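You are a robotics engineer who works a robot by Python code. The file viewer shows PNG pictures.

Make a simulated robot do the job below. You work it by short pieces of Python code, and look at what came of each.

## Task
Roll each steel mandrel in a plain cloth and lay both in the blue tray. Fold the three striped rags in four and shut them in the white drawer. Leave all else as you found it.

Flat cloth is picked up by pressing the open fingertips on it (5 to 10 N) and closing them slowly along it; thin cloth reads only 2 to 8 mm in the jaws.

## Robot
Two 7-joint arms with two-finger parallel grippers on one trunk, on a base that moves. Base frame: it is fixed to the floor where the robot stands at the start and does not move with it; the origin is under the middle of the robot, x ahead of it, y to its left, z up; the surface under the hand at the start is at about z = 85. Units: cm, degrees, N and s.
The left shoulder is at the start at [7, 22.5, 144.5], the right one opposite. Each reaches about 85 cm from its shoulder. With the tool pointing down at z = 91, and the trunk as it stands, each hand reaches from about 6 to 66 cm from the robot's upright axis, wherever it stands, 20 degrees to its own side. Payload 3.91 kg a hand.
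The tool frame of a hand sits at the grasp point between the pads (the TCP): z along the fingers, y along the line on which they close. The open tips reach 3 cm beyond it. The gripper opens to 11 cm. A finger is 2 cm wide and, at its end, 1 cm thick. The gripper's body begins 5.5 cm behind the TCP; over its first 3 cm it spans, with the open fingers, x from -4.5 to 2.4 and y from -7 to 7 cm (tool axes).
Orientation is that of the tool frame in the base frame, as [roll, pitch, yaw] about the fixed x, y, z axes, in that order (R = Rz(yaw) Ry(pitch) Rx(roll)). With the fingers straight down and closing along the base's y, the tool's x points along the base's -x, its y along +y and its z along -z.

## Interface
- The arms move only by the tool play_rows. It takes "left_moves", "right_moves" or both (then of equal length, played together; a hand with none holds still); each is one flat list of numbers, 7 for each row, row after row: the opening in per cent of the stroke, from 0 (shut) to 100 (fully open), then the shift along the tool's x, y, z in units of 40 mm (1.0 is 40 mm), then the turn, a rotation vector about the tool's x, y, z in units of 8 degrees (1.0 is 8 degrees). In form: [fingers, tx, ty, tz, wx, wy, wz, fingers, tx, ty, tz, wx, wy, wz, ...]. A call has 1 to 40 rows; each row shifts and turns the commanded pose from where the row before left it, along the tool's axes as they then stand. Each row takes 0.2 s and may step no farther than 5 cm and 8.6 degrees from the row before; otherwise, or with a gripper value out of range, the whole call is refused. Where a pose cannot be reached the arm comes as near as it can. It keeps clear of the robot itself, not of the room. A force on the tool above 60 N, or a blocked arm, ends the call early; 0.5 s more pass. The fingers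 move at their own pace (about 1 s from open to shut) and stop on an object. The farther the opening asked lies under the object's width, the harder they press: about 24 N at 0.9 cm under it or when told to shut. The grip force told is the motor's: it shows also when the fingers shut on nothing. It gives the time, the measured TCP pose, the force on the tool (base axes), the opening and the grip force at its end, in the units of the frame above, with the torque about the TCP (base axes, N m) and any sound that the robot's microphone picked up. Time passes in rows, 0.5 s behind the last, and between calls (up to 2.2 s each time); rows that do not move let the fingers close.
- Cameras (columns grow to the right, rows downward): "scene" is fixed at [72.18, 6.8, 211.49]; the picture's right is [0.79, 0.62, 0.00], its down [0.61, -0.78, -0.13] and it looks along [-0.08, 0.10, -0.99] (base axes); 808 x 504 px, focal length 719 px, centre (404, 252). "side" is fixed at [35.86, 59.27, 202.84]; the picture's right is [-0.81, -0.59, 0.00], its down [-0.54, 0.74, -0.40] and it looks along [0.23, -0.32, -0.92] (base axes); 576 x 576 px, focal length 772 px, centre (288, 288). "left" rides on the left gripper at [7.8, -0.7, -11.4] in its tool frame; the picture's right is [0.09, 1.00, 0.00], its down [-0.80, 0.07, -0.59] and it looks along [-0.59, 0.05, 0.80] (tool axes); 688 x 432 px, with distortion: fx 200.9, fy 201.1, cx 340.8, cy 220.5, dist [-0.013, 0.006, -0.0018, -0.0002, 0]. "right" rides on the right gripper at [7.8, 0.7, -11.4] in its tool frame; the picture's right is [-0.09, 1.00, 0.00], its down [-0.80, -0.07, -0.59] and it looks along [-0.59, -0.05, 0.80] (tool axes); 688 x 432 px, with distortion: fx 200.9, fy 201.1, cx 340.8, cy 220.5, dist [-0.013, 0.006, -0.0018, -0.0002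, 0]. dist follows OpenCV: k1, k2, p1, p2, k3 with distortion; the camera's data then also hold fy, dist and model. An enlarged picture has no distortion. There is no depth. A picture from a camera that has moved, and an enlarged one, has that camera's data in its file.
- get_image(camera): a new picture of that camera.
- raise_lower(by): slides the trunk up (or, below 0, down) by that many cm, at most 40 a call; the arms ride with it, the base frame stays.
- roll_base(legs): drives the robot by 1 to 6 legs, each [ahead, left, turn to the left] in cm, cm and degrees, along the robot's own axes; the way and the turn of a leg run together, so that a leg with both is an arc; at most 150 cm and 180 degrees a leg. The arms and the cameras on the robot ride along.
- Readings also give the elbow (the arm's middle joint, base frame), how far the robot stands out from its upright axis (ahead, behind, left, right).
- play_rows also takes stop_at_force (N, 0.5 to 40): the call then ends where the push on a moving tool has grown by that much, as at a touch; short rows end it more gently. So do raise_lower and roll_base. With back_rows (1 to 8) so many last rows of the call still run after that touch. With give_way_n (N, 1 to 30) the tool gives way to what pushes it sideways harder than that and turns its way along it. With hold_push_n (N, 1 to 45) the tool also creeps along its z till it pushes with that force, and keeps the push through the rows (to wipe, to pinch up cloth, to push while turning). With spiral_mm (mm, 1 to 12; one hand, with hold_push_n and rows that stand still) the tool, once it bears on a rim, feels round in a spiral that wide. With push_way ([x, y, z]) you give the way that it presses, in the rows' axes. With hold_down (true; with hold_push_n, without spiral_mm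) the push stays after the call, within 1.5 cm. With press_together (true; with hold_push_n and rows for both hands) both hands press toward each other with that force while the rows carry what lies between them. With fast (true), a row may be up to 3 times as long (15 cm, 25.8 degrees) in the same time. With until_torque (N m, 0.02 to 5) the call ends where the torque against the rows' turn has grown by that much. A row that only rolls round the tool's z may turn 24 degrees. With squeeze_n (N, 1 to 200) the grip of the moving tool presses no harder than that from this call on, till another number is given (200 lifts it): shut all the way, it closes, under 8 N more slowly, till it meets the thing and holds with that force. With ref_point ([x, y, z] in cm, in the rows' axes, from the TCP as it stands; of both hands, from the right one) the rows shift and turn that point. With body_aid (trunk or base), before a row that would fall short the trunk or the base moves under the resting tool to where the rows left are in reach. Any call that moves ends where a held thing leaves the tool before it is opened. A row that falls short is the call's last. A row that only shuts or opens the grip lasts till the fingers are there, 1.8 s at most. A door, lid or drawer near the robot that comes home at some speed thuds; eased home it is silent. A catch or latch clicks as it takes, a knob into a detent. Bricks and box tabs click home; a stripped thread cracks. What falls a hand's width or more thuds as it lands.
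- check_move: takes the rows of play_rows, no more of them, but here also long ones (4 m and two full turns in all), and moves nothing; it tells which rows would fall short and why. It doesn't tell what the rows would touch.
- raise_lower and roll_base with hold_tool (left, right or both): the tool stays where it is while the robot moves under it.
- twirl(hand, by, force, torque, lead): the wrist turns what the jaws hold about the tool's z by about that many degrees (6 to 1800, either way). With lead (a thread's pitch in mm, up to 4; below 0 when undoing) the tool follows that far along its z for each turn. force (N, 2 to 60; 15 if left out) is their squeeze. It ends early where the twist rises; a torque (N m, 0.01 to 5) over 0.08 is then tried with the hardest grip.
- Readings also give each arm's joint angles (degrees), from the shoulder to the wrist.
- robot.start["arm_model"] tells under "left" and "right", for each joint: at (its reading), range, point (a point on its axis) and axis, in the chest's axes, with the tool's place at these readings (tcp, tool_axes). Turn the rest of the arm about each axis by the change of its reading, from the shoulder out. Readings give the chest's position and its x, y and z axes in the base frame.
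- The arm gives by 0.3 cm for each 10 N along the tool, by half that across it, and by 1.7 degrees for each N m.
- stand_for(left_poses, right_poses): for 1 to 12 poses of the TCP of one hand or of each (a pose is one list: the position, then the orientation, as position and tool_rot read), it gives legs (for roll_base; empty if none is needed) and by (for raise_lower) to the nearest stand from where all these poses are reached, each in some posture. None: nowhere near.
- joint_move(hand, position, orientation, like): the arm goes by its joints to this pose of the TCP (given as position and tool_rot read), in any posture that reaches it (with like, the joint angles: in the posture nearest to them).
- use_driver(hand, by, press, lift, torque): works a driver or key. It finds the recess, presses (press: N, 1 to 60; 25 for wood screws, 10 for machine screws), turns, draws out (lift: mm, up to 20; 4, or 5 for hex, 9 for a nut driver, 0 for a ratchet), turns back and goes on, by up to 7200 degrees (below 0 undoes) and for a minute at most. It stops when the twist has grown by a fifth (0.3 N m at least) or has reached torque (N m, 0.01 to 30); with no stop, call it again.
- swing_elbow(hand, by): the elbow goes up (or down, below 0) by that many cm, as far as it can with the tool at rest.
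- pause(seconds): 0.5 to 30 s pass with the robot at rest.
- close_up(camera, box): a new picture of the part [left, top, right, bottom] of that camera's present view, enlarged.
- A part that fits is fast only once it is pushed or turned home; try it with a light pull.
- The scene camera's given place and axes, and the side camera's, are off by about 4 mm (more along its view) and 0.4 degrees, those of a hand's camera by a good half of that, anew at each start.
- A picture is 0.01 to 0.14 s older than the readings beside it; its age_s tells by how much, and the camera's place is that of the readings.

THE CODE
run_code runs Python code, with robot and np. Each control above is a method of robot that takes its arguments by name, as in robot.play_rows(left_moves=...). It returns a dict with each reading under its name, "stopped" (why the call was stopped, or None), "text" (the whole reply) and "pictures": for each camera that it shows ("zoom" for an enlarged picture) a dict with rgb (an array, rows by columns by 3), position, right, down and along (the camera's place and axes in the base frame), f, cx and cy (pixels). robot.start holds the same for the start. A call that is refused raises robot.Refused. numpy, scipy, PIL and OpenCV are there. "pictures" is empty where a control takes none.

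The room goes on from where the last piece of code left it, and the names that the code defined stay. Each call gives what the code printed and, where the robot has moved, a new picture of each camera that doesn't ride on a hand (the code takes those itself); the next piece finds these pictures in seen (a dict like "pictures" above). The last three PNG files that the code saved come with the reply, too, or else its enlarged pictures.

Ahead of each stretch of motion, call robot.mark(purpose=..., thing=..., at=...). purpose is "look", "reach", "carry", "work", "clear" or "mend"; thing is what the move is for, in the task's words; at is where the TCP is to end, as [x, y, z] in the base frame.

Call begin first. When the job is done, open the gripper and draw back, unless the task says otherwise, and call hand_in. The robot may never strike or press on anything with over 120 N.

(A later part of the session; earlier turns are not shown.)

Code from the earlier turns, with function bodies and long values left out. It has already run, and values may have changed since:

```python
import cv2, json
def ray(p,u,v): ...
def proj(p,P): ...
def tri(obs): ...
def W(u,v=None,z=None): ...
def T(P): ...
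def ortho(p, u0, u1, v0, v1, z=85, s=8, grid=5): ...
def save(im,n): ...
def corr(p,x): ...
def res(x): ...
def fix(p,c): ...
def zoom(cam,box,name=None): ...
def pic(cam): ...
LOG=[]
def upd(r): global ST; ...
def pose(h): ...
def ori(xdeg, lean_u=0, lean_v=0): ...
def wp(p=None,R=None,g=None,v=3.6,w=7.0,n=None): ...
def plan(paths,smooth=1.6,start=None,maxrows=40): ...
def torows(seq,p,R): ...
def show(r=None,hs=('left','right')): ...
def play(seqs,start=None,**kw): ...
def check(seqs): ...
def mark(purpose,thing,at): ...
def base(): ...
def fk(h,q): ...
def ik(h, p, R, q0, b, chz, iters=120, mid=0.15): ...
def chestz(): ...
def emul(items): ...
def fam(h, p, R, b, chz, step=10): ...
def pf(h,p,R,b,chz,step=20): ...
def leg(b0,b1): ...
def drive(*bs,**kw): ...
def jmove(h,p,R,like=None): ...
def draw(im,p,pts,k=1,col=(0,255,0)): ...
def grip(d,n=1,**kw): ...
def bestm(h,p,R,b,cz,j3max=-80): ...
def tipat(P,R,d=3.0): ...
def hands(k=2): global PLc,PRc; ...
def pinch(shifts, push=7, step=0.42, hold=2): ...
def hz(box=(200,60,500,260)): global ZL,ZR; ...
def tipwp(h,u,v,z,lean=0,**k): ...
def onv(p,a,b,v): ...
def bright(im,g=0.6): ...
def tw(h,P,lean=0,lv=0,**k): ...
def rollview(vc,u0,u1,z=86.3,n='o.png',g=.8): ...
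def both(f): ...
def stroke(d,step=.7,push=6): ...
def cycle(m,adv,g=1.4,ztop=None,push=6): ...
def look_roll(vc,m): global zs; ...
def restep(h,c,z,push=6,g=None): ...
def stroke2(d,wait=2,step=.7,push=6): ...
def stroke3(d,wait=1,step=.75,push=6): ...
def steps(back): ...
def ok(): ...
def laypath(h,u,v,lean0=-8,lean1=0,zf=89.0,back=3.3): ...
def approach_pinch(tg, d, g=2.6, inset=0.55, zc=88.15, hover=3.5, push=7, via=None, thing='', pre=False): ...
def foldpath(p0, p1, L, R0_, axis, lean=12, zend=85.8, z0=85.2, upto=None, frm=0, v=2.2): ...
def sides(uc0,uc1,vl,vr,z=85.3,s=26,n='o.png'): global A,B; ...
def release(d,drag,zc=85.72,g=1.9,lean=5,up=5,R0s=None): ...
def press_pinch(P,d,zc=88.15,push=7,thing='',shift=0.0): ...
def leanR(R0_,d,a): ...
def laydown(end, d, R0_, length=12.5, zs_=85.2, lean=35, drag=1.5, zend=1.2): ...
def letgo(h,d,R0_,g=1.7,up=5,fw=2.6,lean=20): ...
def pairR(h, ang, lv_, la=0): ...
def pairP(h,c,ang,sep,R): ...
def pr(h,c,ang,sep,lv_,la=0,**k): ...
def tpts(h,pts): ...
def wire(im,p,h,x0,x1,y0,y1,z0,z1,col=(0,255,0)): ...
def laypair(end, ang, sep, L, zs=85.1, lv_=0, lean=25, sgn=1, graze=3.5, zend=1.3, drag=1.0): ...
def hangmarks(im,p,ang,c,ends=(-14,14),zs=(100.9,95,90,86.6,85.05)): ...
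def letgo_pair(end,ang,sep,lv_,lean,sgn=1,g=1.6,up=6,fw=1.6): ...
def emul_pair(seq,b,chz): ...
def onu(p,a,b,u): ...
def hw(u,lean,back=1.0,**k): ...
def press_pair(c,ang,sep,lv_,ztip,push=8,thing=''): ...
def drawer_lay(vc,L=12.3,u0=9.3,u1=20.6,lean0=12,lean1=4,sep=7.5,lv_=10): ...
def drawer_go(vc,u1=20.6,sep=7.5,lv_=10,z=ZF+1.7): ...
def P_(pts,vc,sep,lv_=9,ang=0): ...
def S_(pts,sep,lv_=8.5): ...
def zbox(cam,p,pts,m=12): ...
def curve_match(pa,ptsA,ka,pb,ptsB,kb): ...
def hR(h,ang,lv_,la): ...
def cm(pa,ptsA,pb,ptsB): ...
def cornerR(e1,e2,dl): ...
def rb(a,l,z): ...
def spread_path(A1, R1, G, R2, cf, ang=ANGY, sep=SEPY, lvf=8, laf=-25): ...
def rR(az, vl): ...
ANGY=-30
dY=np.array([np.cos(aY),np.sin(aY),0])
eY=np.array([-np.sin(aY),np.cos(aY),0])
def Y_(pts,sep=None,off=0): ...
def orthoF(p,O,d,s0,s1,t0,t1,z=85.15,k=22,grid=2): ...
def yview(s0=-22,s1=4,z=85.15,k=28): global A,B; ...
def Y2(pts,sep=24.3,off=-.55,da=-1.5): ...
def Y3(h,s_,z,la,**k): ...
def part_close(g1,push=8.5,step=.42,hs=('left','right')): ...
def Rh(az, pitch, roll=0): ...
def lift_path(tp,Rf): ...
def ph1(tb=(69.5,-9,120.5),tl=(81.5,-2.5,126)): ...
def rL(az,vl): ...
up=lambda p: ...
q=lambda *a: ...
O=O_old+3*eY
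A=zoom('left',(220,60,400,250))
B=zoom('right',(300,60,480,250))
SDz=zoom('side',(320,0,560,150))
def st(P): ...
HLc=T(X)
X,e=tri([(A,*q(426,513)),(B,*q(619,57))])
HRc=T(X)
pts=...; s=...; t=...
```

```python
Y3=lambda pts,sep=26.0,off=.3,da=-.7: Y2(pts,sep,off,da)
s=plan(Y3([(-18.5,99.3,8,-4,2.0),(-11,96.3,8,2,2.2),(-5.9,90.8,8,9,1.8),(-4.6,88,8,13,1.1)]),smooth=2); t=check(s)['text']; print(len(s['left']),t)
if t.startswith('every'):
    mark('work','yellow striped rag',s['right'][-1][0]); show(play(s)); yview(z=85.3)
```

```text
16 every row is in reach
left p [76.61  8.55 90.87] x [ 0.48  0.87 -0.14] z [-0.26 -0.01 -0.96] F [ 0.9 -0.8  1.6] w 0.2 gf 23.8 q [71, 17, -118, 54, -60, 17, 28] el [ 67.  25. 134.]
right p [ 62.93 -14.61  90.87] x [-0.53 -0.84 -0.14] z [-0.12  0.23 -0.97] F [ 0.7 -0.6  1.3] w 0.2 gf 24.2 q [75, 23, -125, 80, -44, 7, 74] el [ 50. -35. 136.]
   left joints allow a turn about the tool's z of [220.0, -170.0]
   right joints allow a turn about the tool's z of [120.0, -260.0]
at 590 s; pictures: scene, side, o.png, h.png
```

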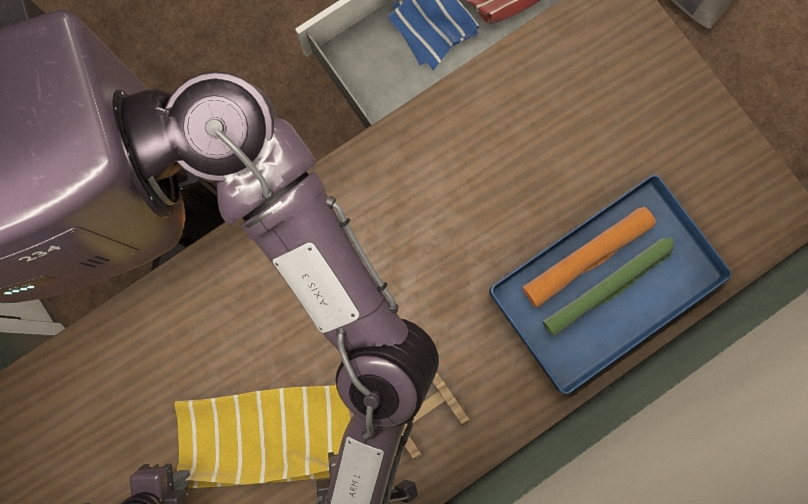

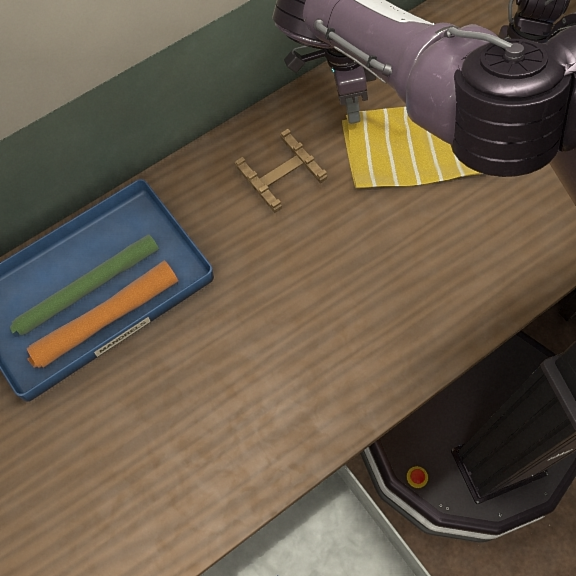

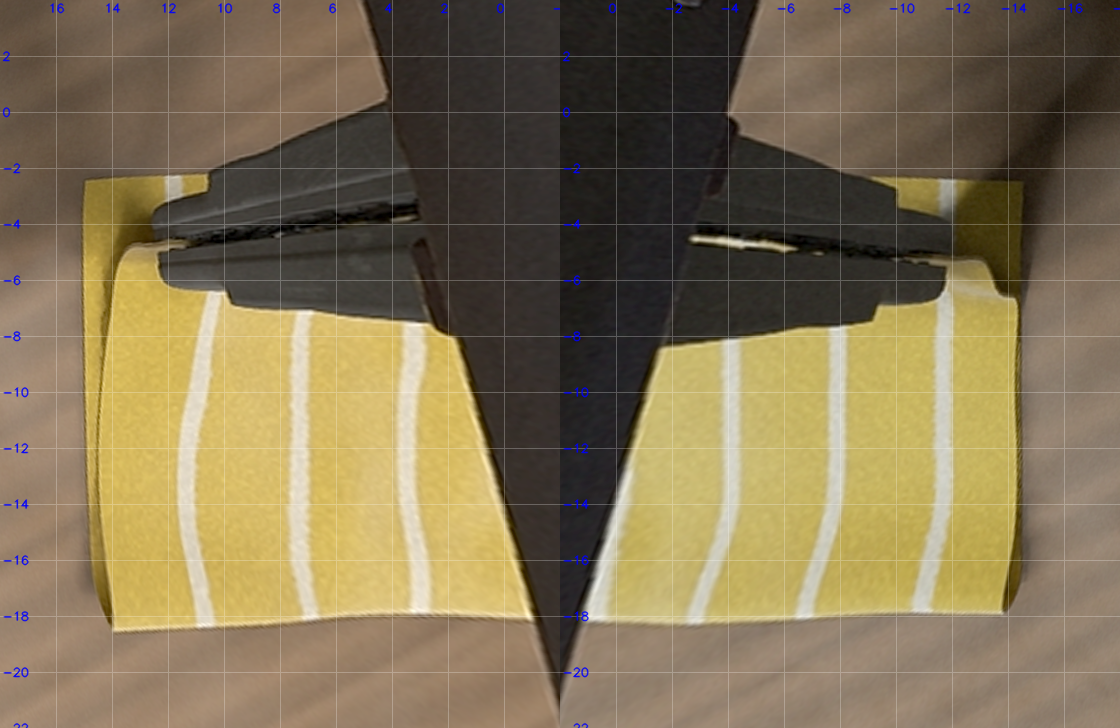

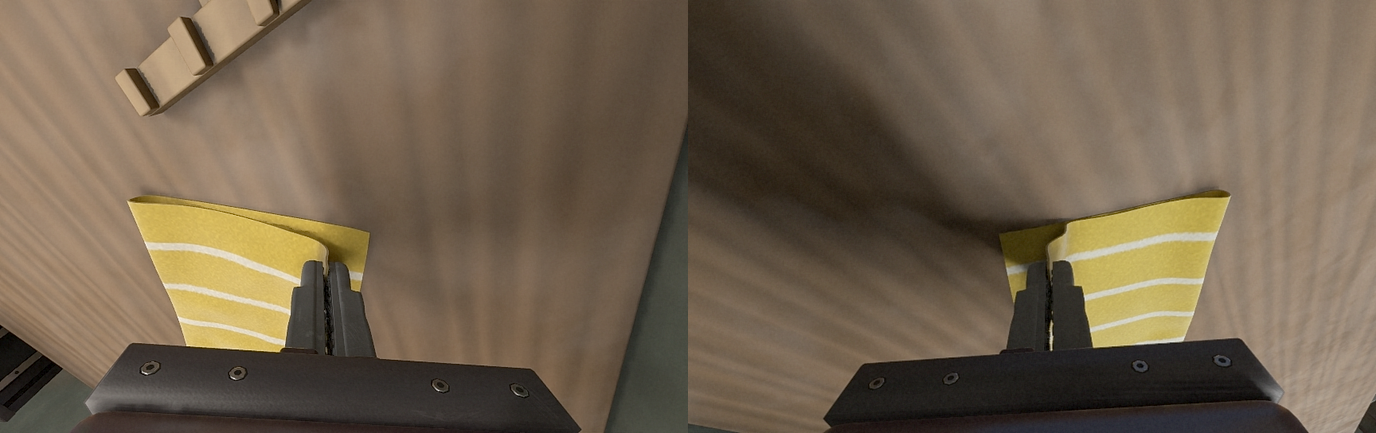

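```python
E=O+dY*-3.9+eY*.3+[0,0,86.4]
P1=Y3([(-3.9,86.4,8,16,.8)]); P2=letgo_pair(E,ANGY-.7,26.0,8,16,up=5.5)
Cs=O+dY*-10.25+eY*1.0
P3=both(lambda h:[pr(h,O+dY*-5+eY*.6+[0,0,95],ANGY+30,19,6,0,g=3.2,v=3,w=7),pr(h,Cs+[0,0,93],ANGY+90,10.3,3.2,0,g=5,v=3,w=7)])
P=both(lambda h:P1[h]+P2[h]+P3[h]); s=plan(P,smooth=1.3); t=check(s)['text']; print(len(s['left']),t)
for L_ in LOG:
    if 0.25<L_.get('left_gripper_width',9)<1.5 and T(L_['left_position'])[2]<89.5 and T(L_['right_position'])[2]<89.5: print(T(L_['left_position']).round(1),L_['left_gripper_width'],L_['right_gripper_width'],L_['left_finger_force'],L_['right_finger_force'],np.round(L_['left_ft_force'],1),np.round(L_['right_ft_force'],1))
```

```text
25 every row is in reach
[36.8 19.5 88.2] 0.67 0.2 14.4 4.2 [-3.2  0.5  7.4] [-1.  -0.8  6.9]
[47.7 53.4 89.4] 1.25 1.28 0.0 0.1 [-1.9 -0.1  1.8] [ 1.9 -1.5  0.6]
[42.8 76.1 88.4] 0.49 0.46 3.7 4.3 [2.7 0.7 7. ] [-1.8 -1.3 10.3]
[20.8 90.3 77.3] 0.32 0.23 23.5 24.3 [-1.1 -1.5  2.7] [ 1.  -0.4  1.7]
[35.1 66.6 88.5] 0.38 0.23 24.1 24.2 [ 1.5  0.9 10. ] [ 0.4 -0.5  8.5]
[19.9 74.4 85.7] 0.35 0.2 23.9 24.0 [-0.2 -3.3  1.9] [4.1 4.5 1.8]
[20.8 74.5 77.2] 0.35 0.2 24.2 24.2 [-1.1 -4.   0.8] [1.3 1.6 2.4]
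[18.6 55.1 87.9] 0.35 0.2 24.2 24.1 [-1.6 -0.8  1.9] [ 1.  -1.3  0.5]
[19.6 63.3 77.4] 0.32 0.2 24.1 23.4 [-1.1  0.7  1.4] [1.1 0.5 0.6]
[19.6 70.6 80.2] 0.32 0.2 23.9 24.0 [-0.6  0.5  1.3] [ 0.8 -1.1 -0.7]
[19.5 75.6 77.5] 0.32 0.2 24.2 24.3 [-1.9  1.   2.4] [ 1.3 -1.6  0.6]
[58.   0.3 88.4] 0.81 1.07 11.6 16.3 [ 1.7 -1.   8.3] [-1.8  0.4  8.3]
at 590 s; pictures: scene, side
```

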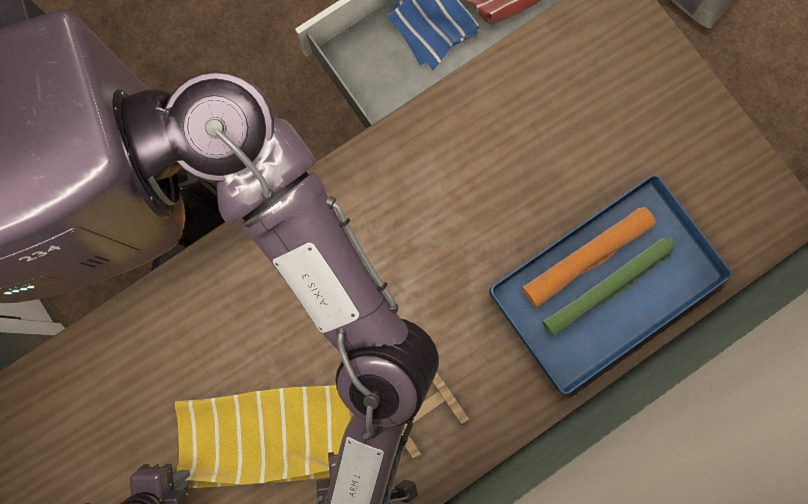

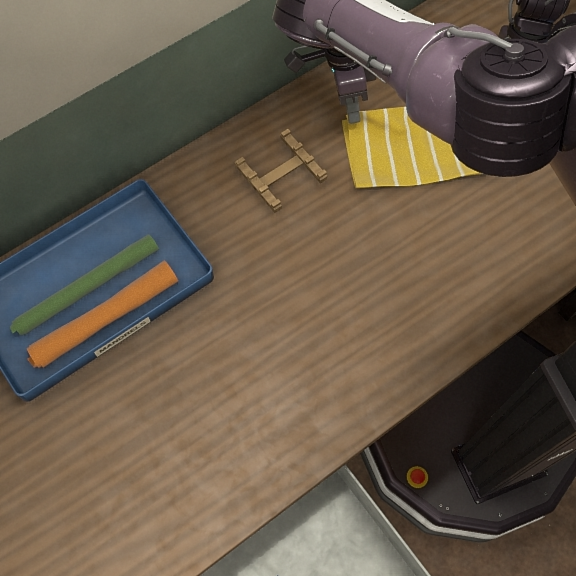

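```python
n1=len(plan(both(lambda h:P1[h]+P2[h]),smooth=1.3)['left'])
mark('work','yellow striped rag',P1['right'][-1]['p']); show(play(s))
A=zoom('left',(100,0,620,300)); B=zoom('right',(68,0,588,300)); S=pic('scene')
save(np.hstack([orthoF(A,O,dY,-21,1,-17,17,85.3,20),orthoF(B,O,dY,-21,1,-17,17,85.3,20)]),'o.png'); save(bright(np.hstack([A['rgb'],B['rgb']]),.75),'h.png')
```

```text
left p [60.05  3.4  95.93] x [-0.86  0.5  -0.05] z [ 0.05 -0.02 -1.  ] F [ 0.3 -0.5  1.4] w 4.9 gf 0.1 q [80, 19, -125, 106, -54, -22, 159] el [ 68.  26. 138.]
right p [69.31 -1.85 96.03] x [ 0.86 -0.5  -0.06] z [-0.05  0.03 -1.  ] F [ 1.  -0.4 -0.3] w 4.9 gf 0.1 q [84, -6, -128, 70, -52, 9, 5] el [ 56. -21. 140.]
   left joints allow a turn about the tool's z of [160.0, 0.0]
   right joints allow a turn about the tool's z of [150.0, 0.0]
at 597 s; pictures: scene, side, o.png, h.png
```

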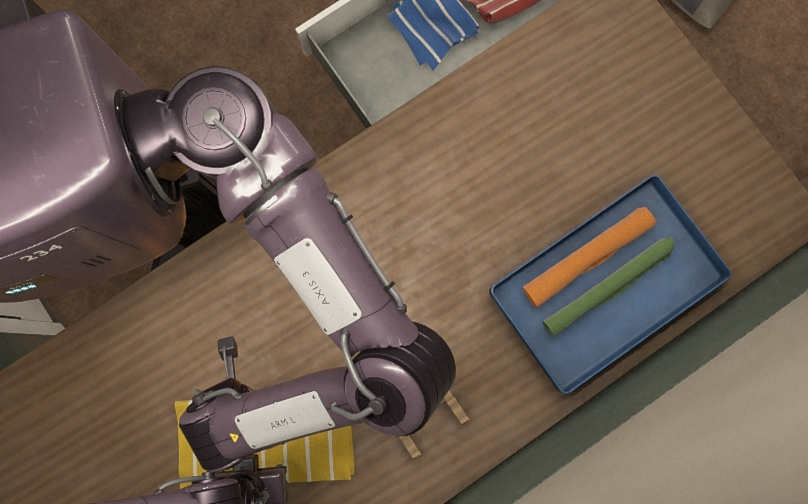

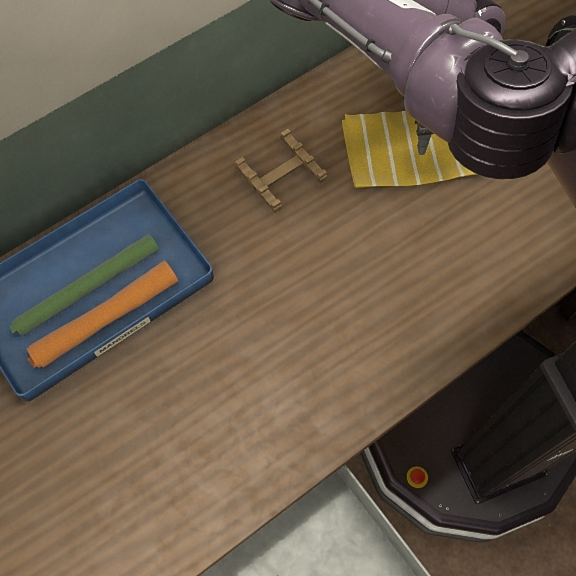

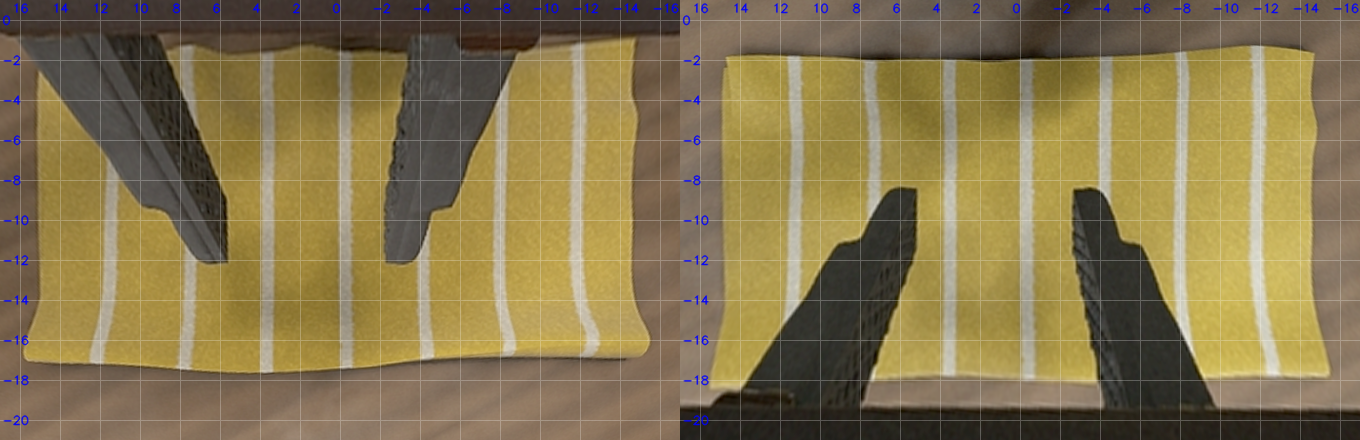

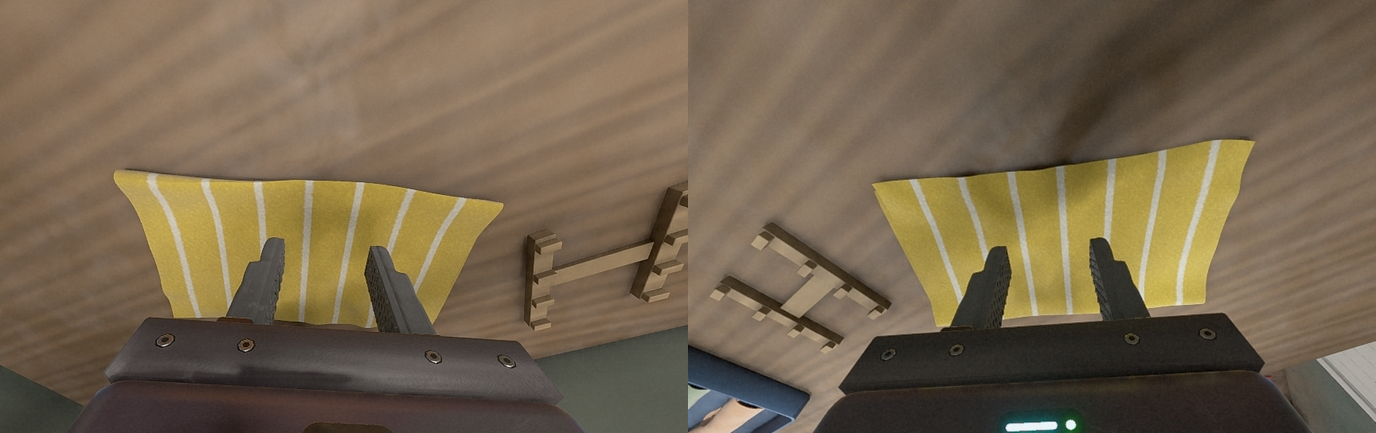

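```python
Cs=O+dY*-9.9+eY*.9; AN2=ANGY+90
s=plan(both(lambda h:[pr(h,Cs+[0,0,88],AN2,10.3,3.2,0,g=5.5,v=2),pr(h,Cs+[0,0,86.2],AN2,10.3,3.2,0,v=1)]),smooth=1.3); t=check(s)['text']; print(t)
if t.startswith('every'):
    mark('reach','yellow striped rag',s['right'][-1][0]); play(s)
    press_pair(Cs,AN2,10.3,3.2,85.6,8.5,'yellow striped rag'); show(part_close(3.0))
    hz((230,70,460,230))
```

```text
every row is in reach
left p [60.15  3.12 88.29] x [-0.86  0.5  -0.06] z [ 0.05 -0.03 -1.  ] F [-0.5 -0.4  8.5] w 5.48 gf 0.1 q [64, 20, -119, 91, -50, -27, 144] el [ 65.  27. 131.]
right p [69.51 -2.16 88.27] x [ 0.86 -0.5  -0.05] z [-0.05  0.03 -1.  ] F [ 1.3 -1.1  9.2] w 5.51 gf 0.4 q [68, -9, -125, 50, -53, 4, -9] el [ 54. -18. 132.]
   left_mean force [-0.92, -0.64, 5.58]
   right_mean force [0.96, -1.61, 9.61]
   left joints allow a turn about the tool's z of [160.0, -150.0]
   right joints allow a turn about the tool's z of [150.0, -20.0]
left p [60.28  3.09 88.29] x [-0.86  0.5  -0.05] z [ 0.05 -0.03 -1.  ] F [-0.1 -0.1  8. ] w 3.04 gf 0.3 q [64, 20, -119, 91, -50, -27, 143] el [ 66.  27. 131.]
right p [69.54 -2.15 88.27] x [ 0.86 -0.5  -0.05] z [-0.04  0.03 -1.  ] F [ 2.7 -0.3  7.2] w 2.99 gf 0.8 q [68, -9, -125, 51, -53, 4, -9] el [ 54. -19. 132.]
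   left_mean force [0.37, -0.65, 8.23]
   right_mean force [1.91, -0.7, 8.34]
   left joints allow a turn about the tool's z of [160.0, -150.0]
   right joints allow a turn about the tool's z of [150.0, -20.0]
at 603 s; pictures: scene, side, h.png
```

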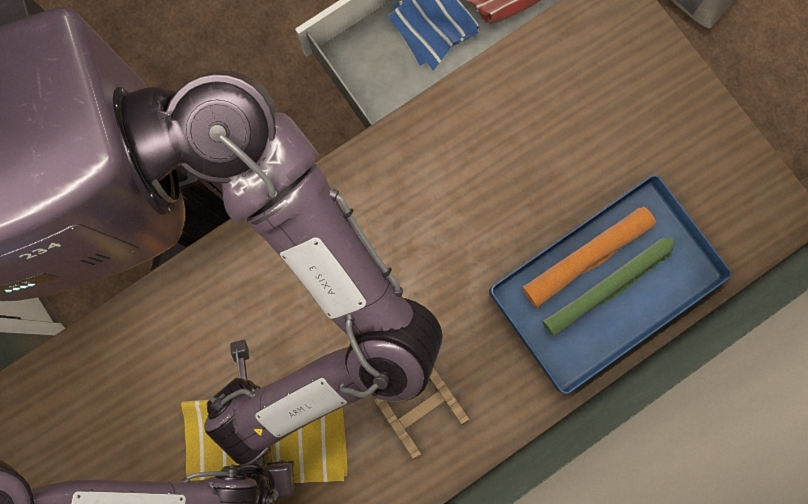

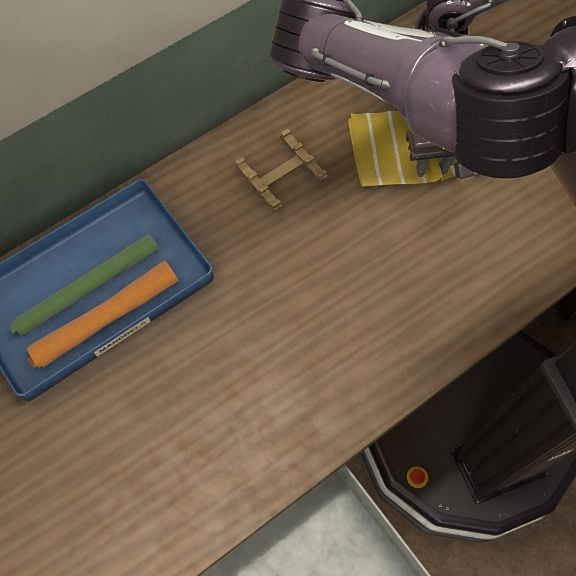

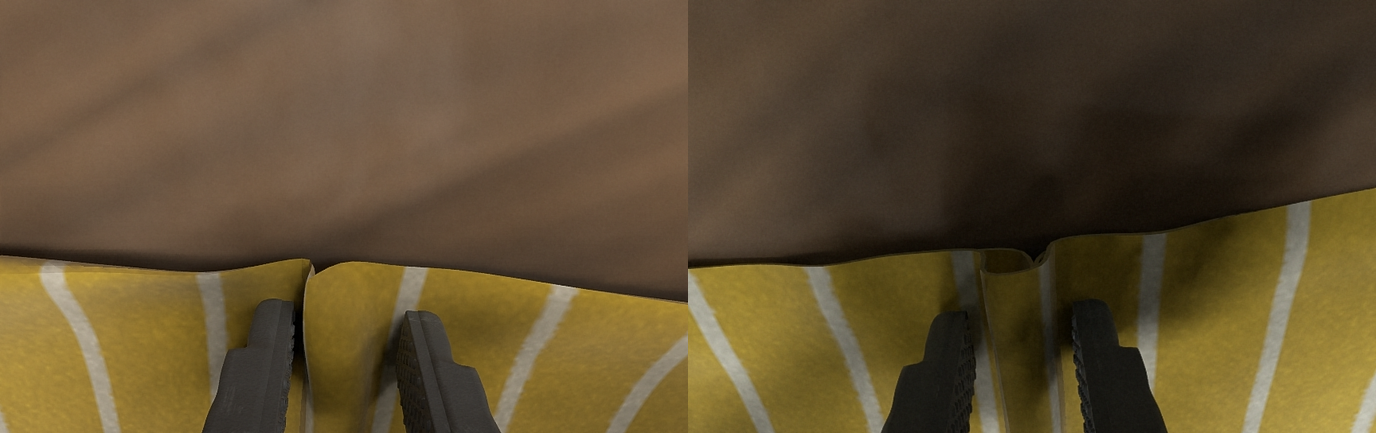

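```python
ZL=zoom('left',(305,150,385,215)); ZR=zoom('right',(305,140,385,205))
save(cv2.resize(bright(ZL['rgb'],.6),None,fx=1.6,fy=1.6,interpolation=cv2.INTER_CUBIC),'a.png'); save(cv2.resize(bright(ZR['rgb'],.5),None,fx=1.6,fy=1.6,interpolation=cv2.INTER_CUBIC),'b.png')
SDz=zoom('side',(390,130,490,210)); save(bright(SDz['rgb'],.7),'c.png')
```

```text
at 603 s; pictures: a.png, b.png, c.png
```

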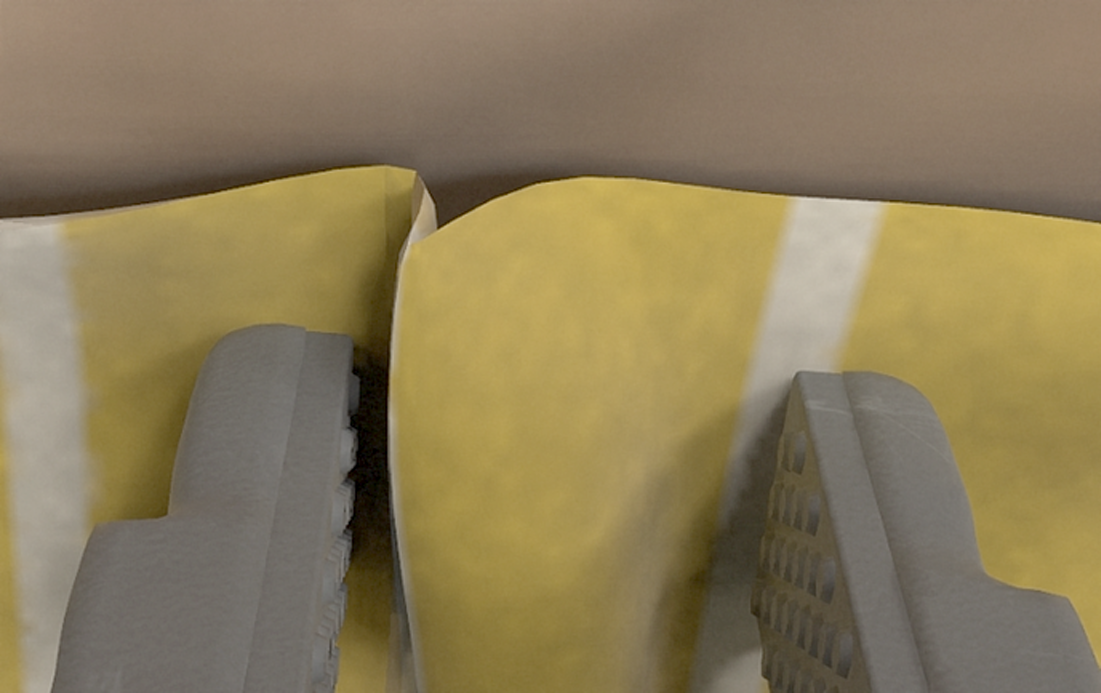

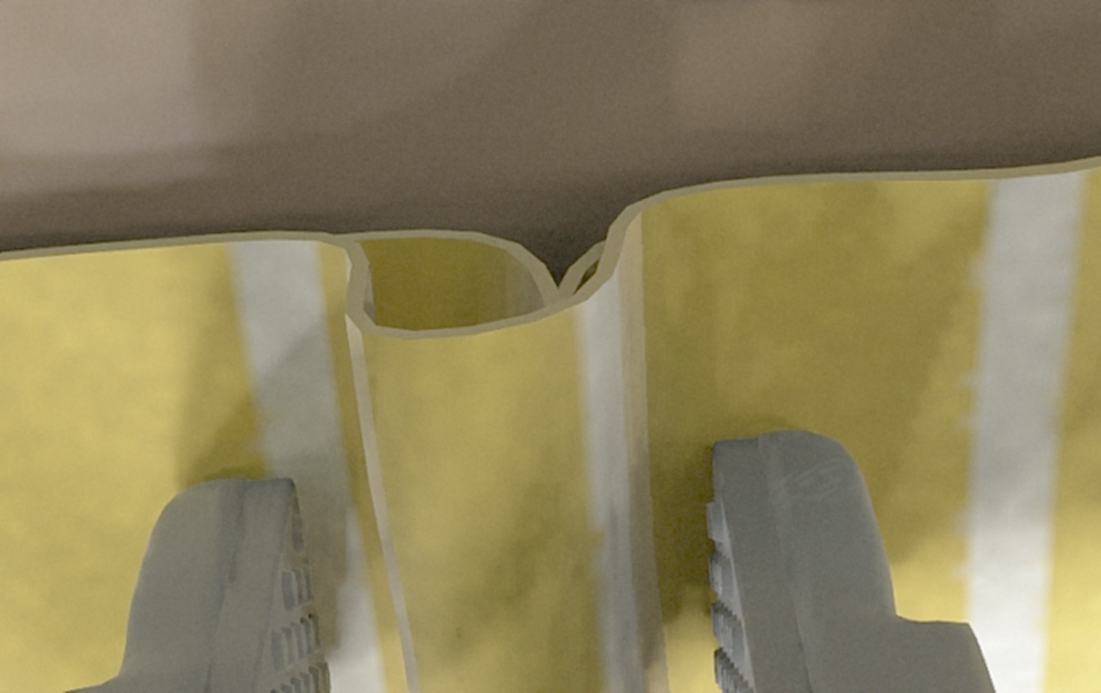

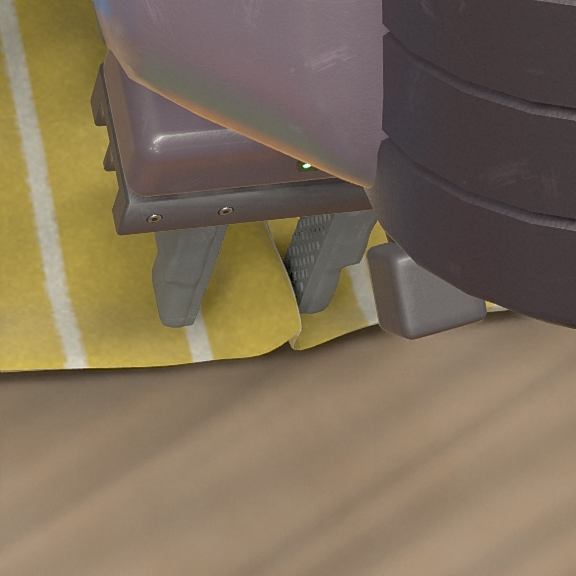

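```python
mark('work','yellow striped rag',pose('right')[0])
r=pinch({'left':[0,0,0],'right':[0,0,0]},push=8,step=.5,hold=5); show(r)
ZL=zoom('left',(305,150,385,215)); ZR=zoom('right',(305,140,385,205))
save(cv2.resize(bright(ZL['rgb'],.6),None,fx=1.6,fy=1.6,interpolation=cv2.INTER_CUBIC),'a.png'); save(cv2.resize(bright(ZR['rgb'],.5),None,fx=1.6,fy=1.6,interpolation=cv2.INTER_CUBIC),'b.png')
```

```text
left p [60.25  2.97 88.29] x [-0.87  0.5  -0.05] z [ 0.04 -0.03 -1.  ] F [-0.7 -0.8  8.3] w 1.01 gf 19.9 q [64, 20, -119, 90, -50, -27, 144] el [ 65.  27. 131.]
right p [69.52 -2.17 88.28] x [ 0.86 -0.51 -0.05] z [-0.04  0.03 -1.  ] F [1.4 0.2 8.1] w 1.16 gf 22.9 q [68, -9, -125, 50, -53, 4, -9] el [ 54. -19. 132.]
   left_mean force [0.16, -0.49, 8.28]
   right_mean force [1.26, -0.7, 8.1]
   left joints allow a turn about the tool's z of [160.0, -150.0]
   right joints allow a turn about the tool's z of [150.0, -20.0]
at 606 s; pictures: scene, side, a.png, b.png
```

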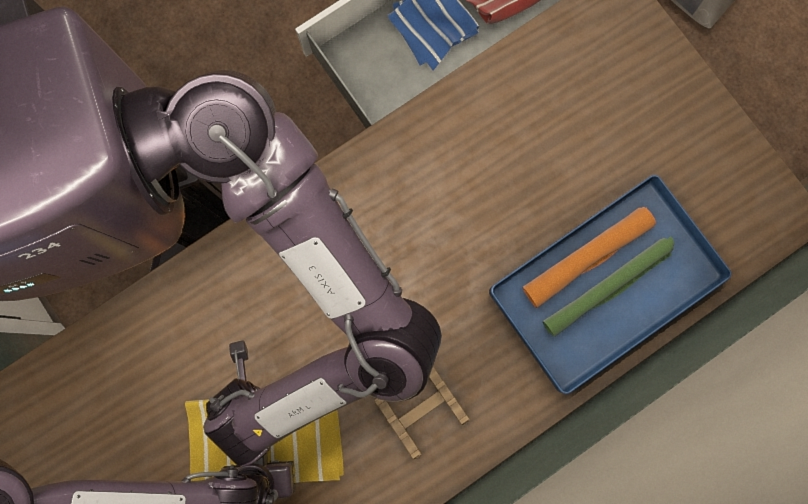

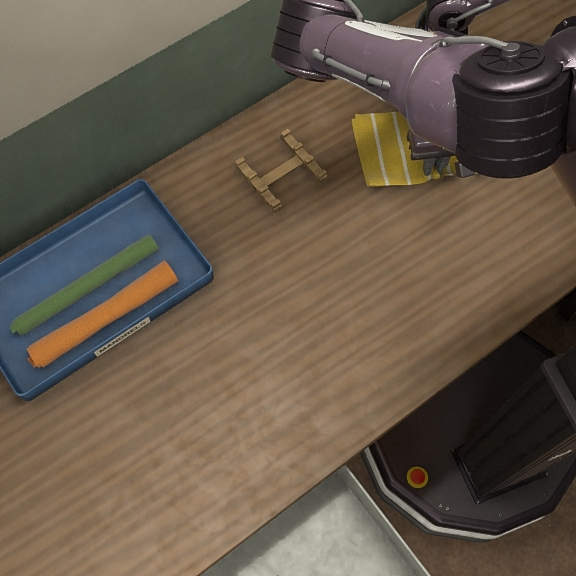

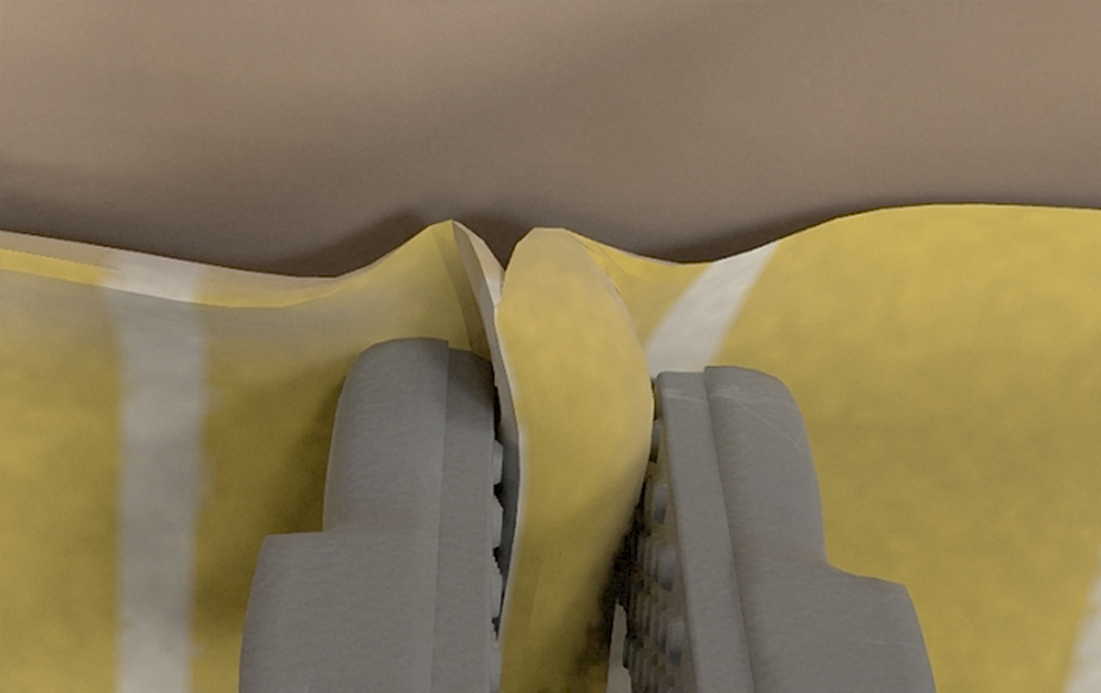

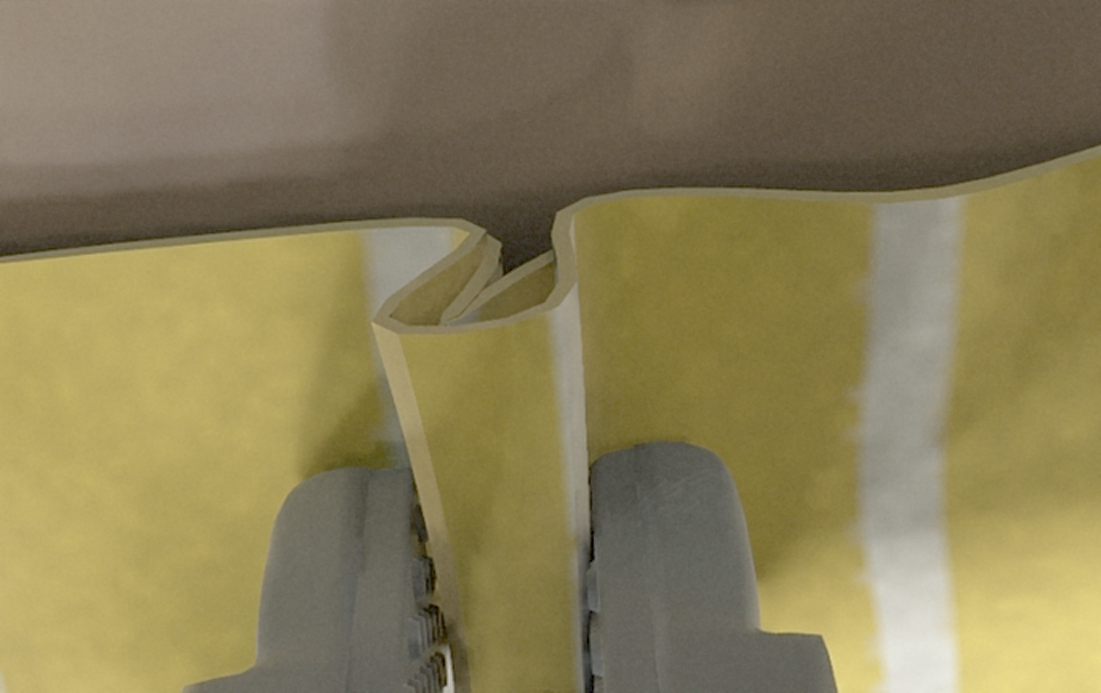

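```python
s=both(lambda h:[(pose(h)[0]+[0,0,.35*min(1,i/2)],pose(h)[1],0) for i in range(1,7)])
mark('work','yellow striped rag',s['right'][-1][0]); show(play(s))
ZL=zoom('left',(305,150,385,215)); ZR=zoom('right',(305,140,385,205))
save(cv2.resize(bright(ZL['rgb'],.6),None,fx=1.6,fy=1.6,interpolation=cv2.INTER_CUBIC),'a.png'); save(cv2.resize(bright(ZR['rgb'],.5),None,fx=1.6,fy=1.6,interpolation=cv2.INTER_CUBIC),'b.png')
```

```text
left p [60.29  3.11 88.44] x [-0.87  0.5  -0.05] z [ 0.04 -0.03 -1.  ] F [ 1.3 -1.6  1.5] w 0.96 gf 19.4 q [64, 20, -119, 91, -50, -27, 144] el [ 65.  27. 131.]
right p [69.54 -2.14 88.34] x [ 0.86 -0.5  -0.05] z [-0.05  0.02 -1.  ] F [ 1.2 -0.5  0.9] w 1.13 gf 23.0 q [68, -9, -125, 51, -53, 4, -8] el [ 54. -19. 132.]
   left_mean force [0.49, -1.57, 0.88]
   right_mean force [0.9, -0.76, 1.05]
   left joints allow a turn about the tool's z of [160.0, -150.0]
   right joints allow a turn about the tool's z of [150.0, -20.0]
at 608 s; pictures: scene, side, a.png, b.png
```

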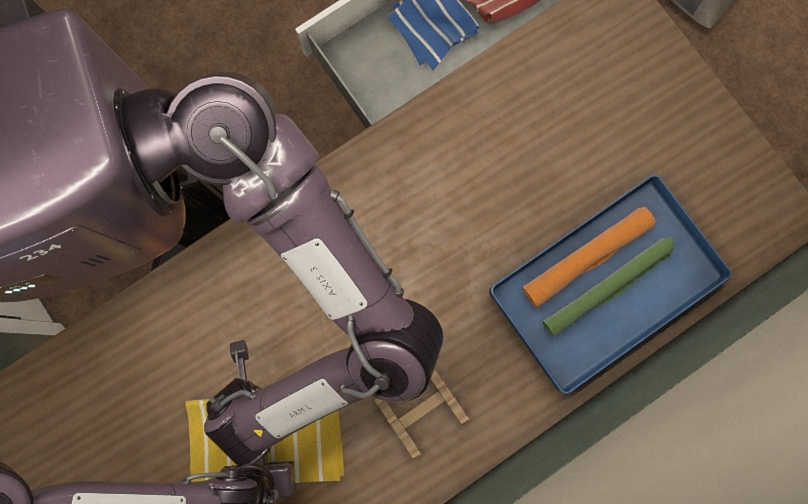

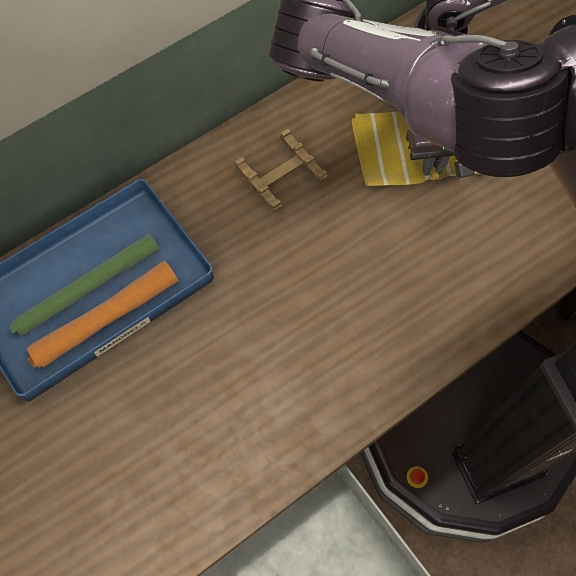

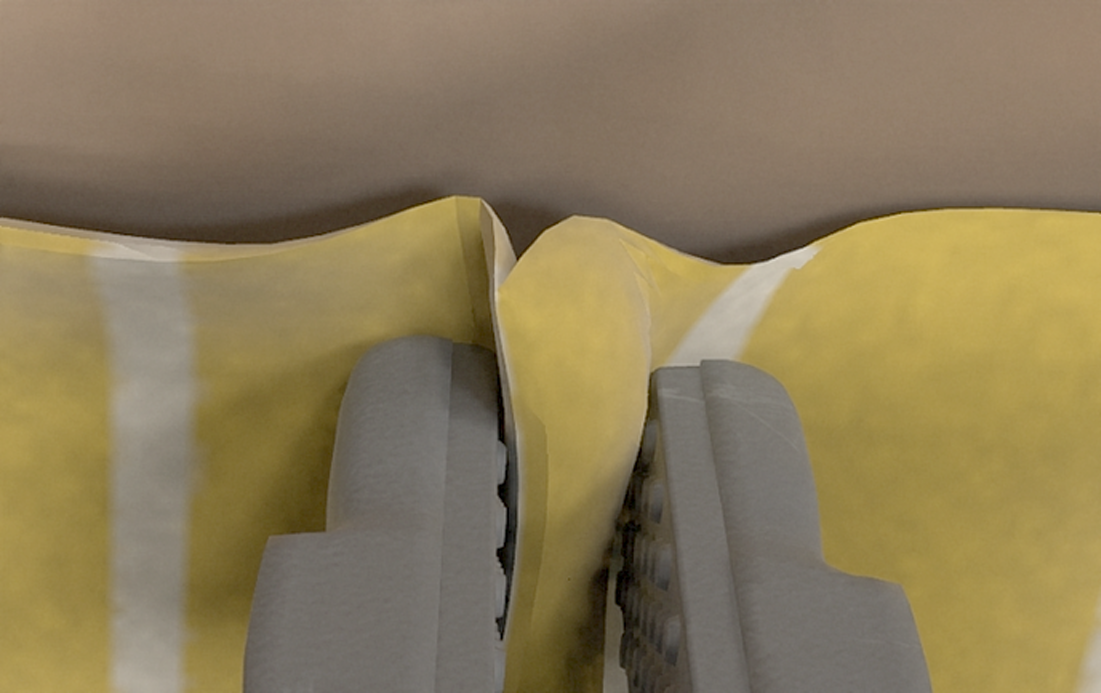

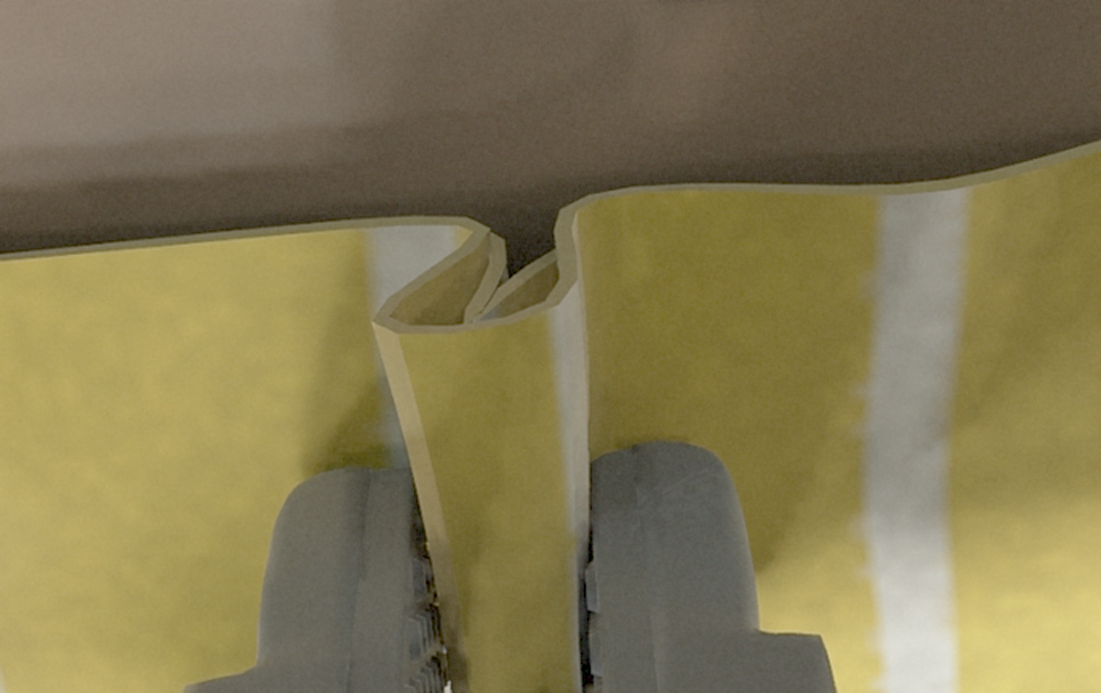

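```python
P0=both(pose)
s=both(lambda h:[(P0[h][0]+[0,0,dz]+eY*dt,P0[h][1],g) for dz,dt,g in [(.15,0,2.4),(.35,0,2.4),(.45,0,2.4),(.45,0,2.4),(.45,.35,2.4),(.35,.65,2.4),(.15,.65,2.4)]])
mark('mend','yellow striped rag',s['right'][-1][0]); show(play(s))
ZL=zoom('left',(305,150,385,215)); ZR=zoom('right',(305,140,385,205))
save(cv2.resize(bright(ZL['rgb'],.6),None,fx=1.6,fy=1.6,interpolation=cv2.INTER_CUBIC),'a.png'); save(cv2.resize(bright(ZR['rgb'],.5),None,fx=1.6,fy=1.6,interpolation=cv2.INTER_CUBIC),'b.png')
```

```text
left p [60.62  3.68 88.54] x [-0.87  0.5  -0.05] z [ 0.04 -0.03 -1.  ] F [-0.9 -1.2  1.4] w 2.38 gf 0.0 q [64, 21, -119, 92, -50, -27, 143] el [ 65.  28. 131.]
right p [69.83 -1.59 88.51] x [ 0.86 -0.51 -0.05] z [-0.05  0.03 -1.  ] F [-0.1 -1.6  0.5] w 2.44 gf 0.1 q [68, -10, -125, 49, -54, 4, -9] el [ 54. -18. 132.]
   left joints allow a turn about the tool's z of [160.0, -150.0]
   right joints allow a turn about the tool's z of [150.0, -10.0]
at 609 s; pictures: scene, side, a.png, b.png
```

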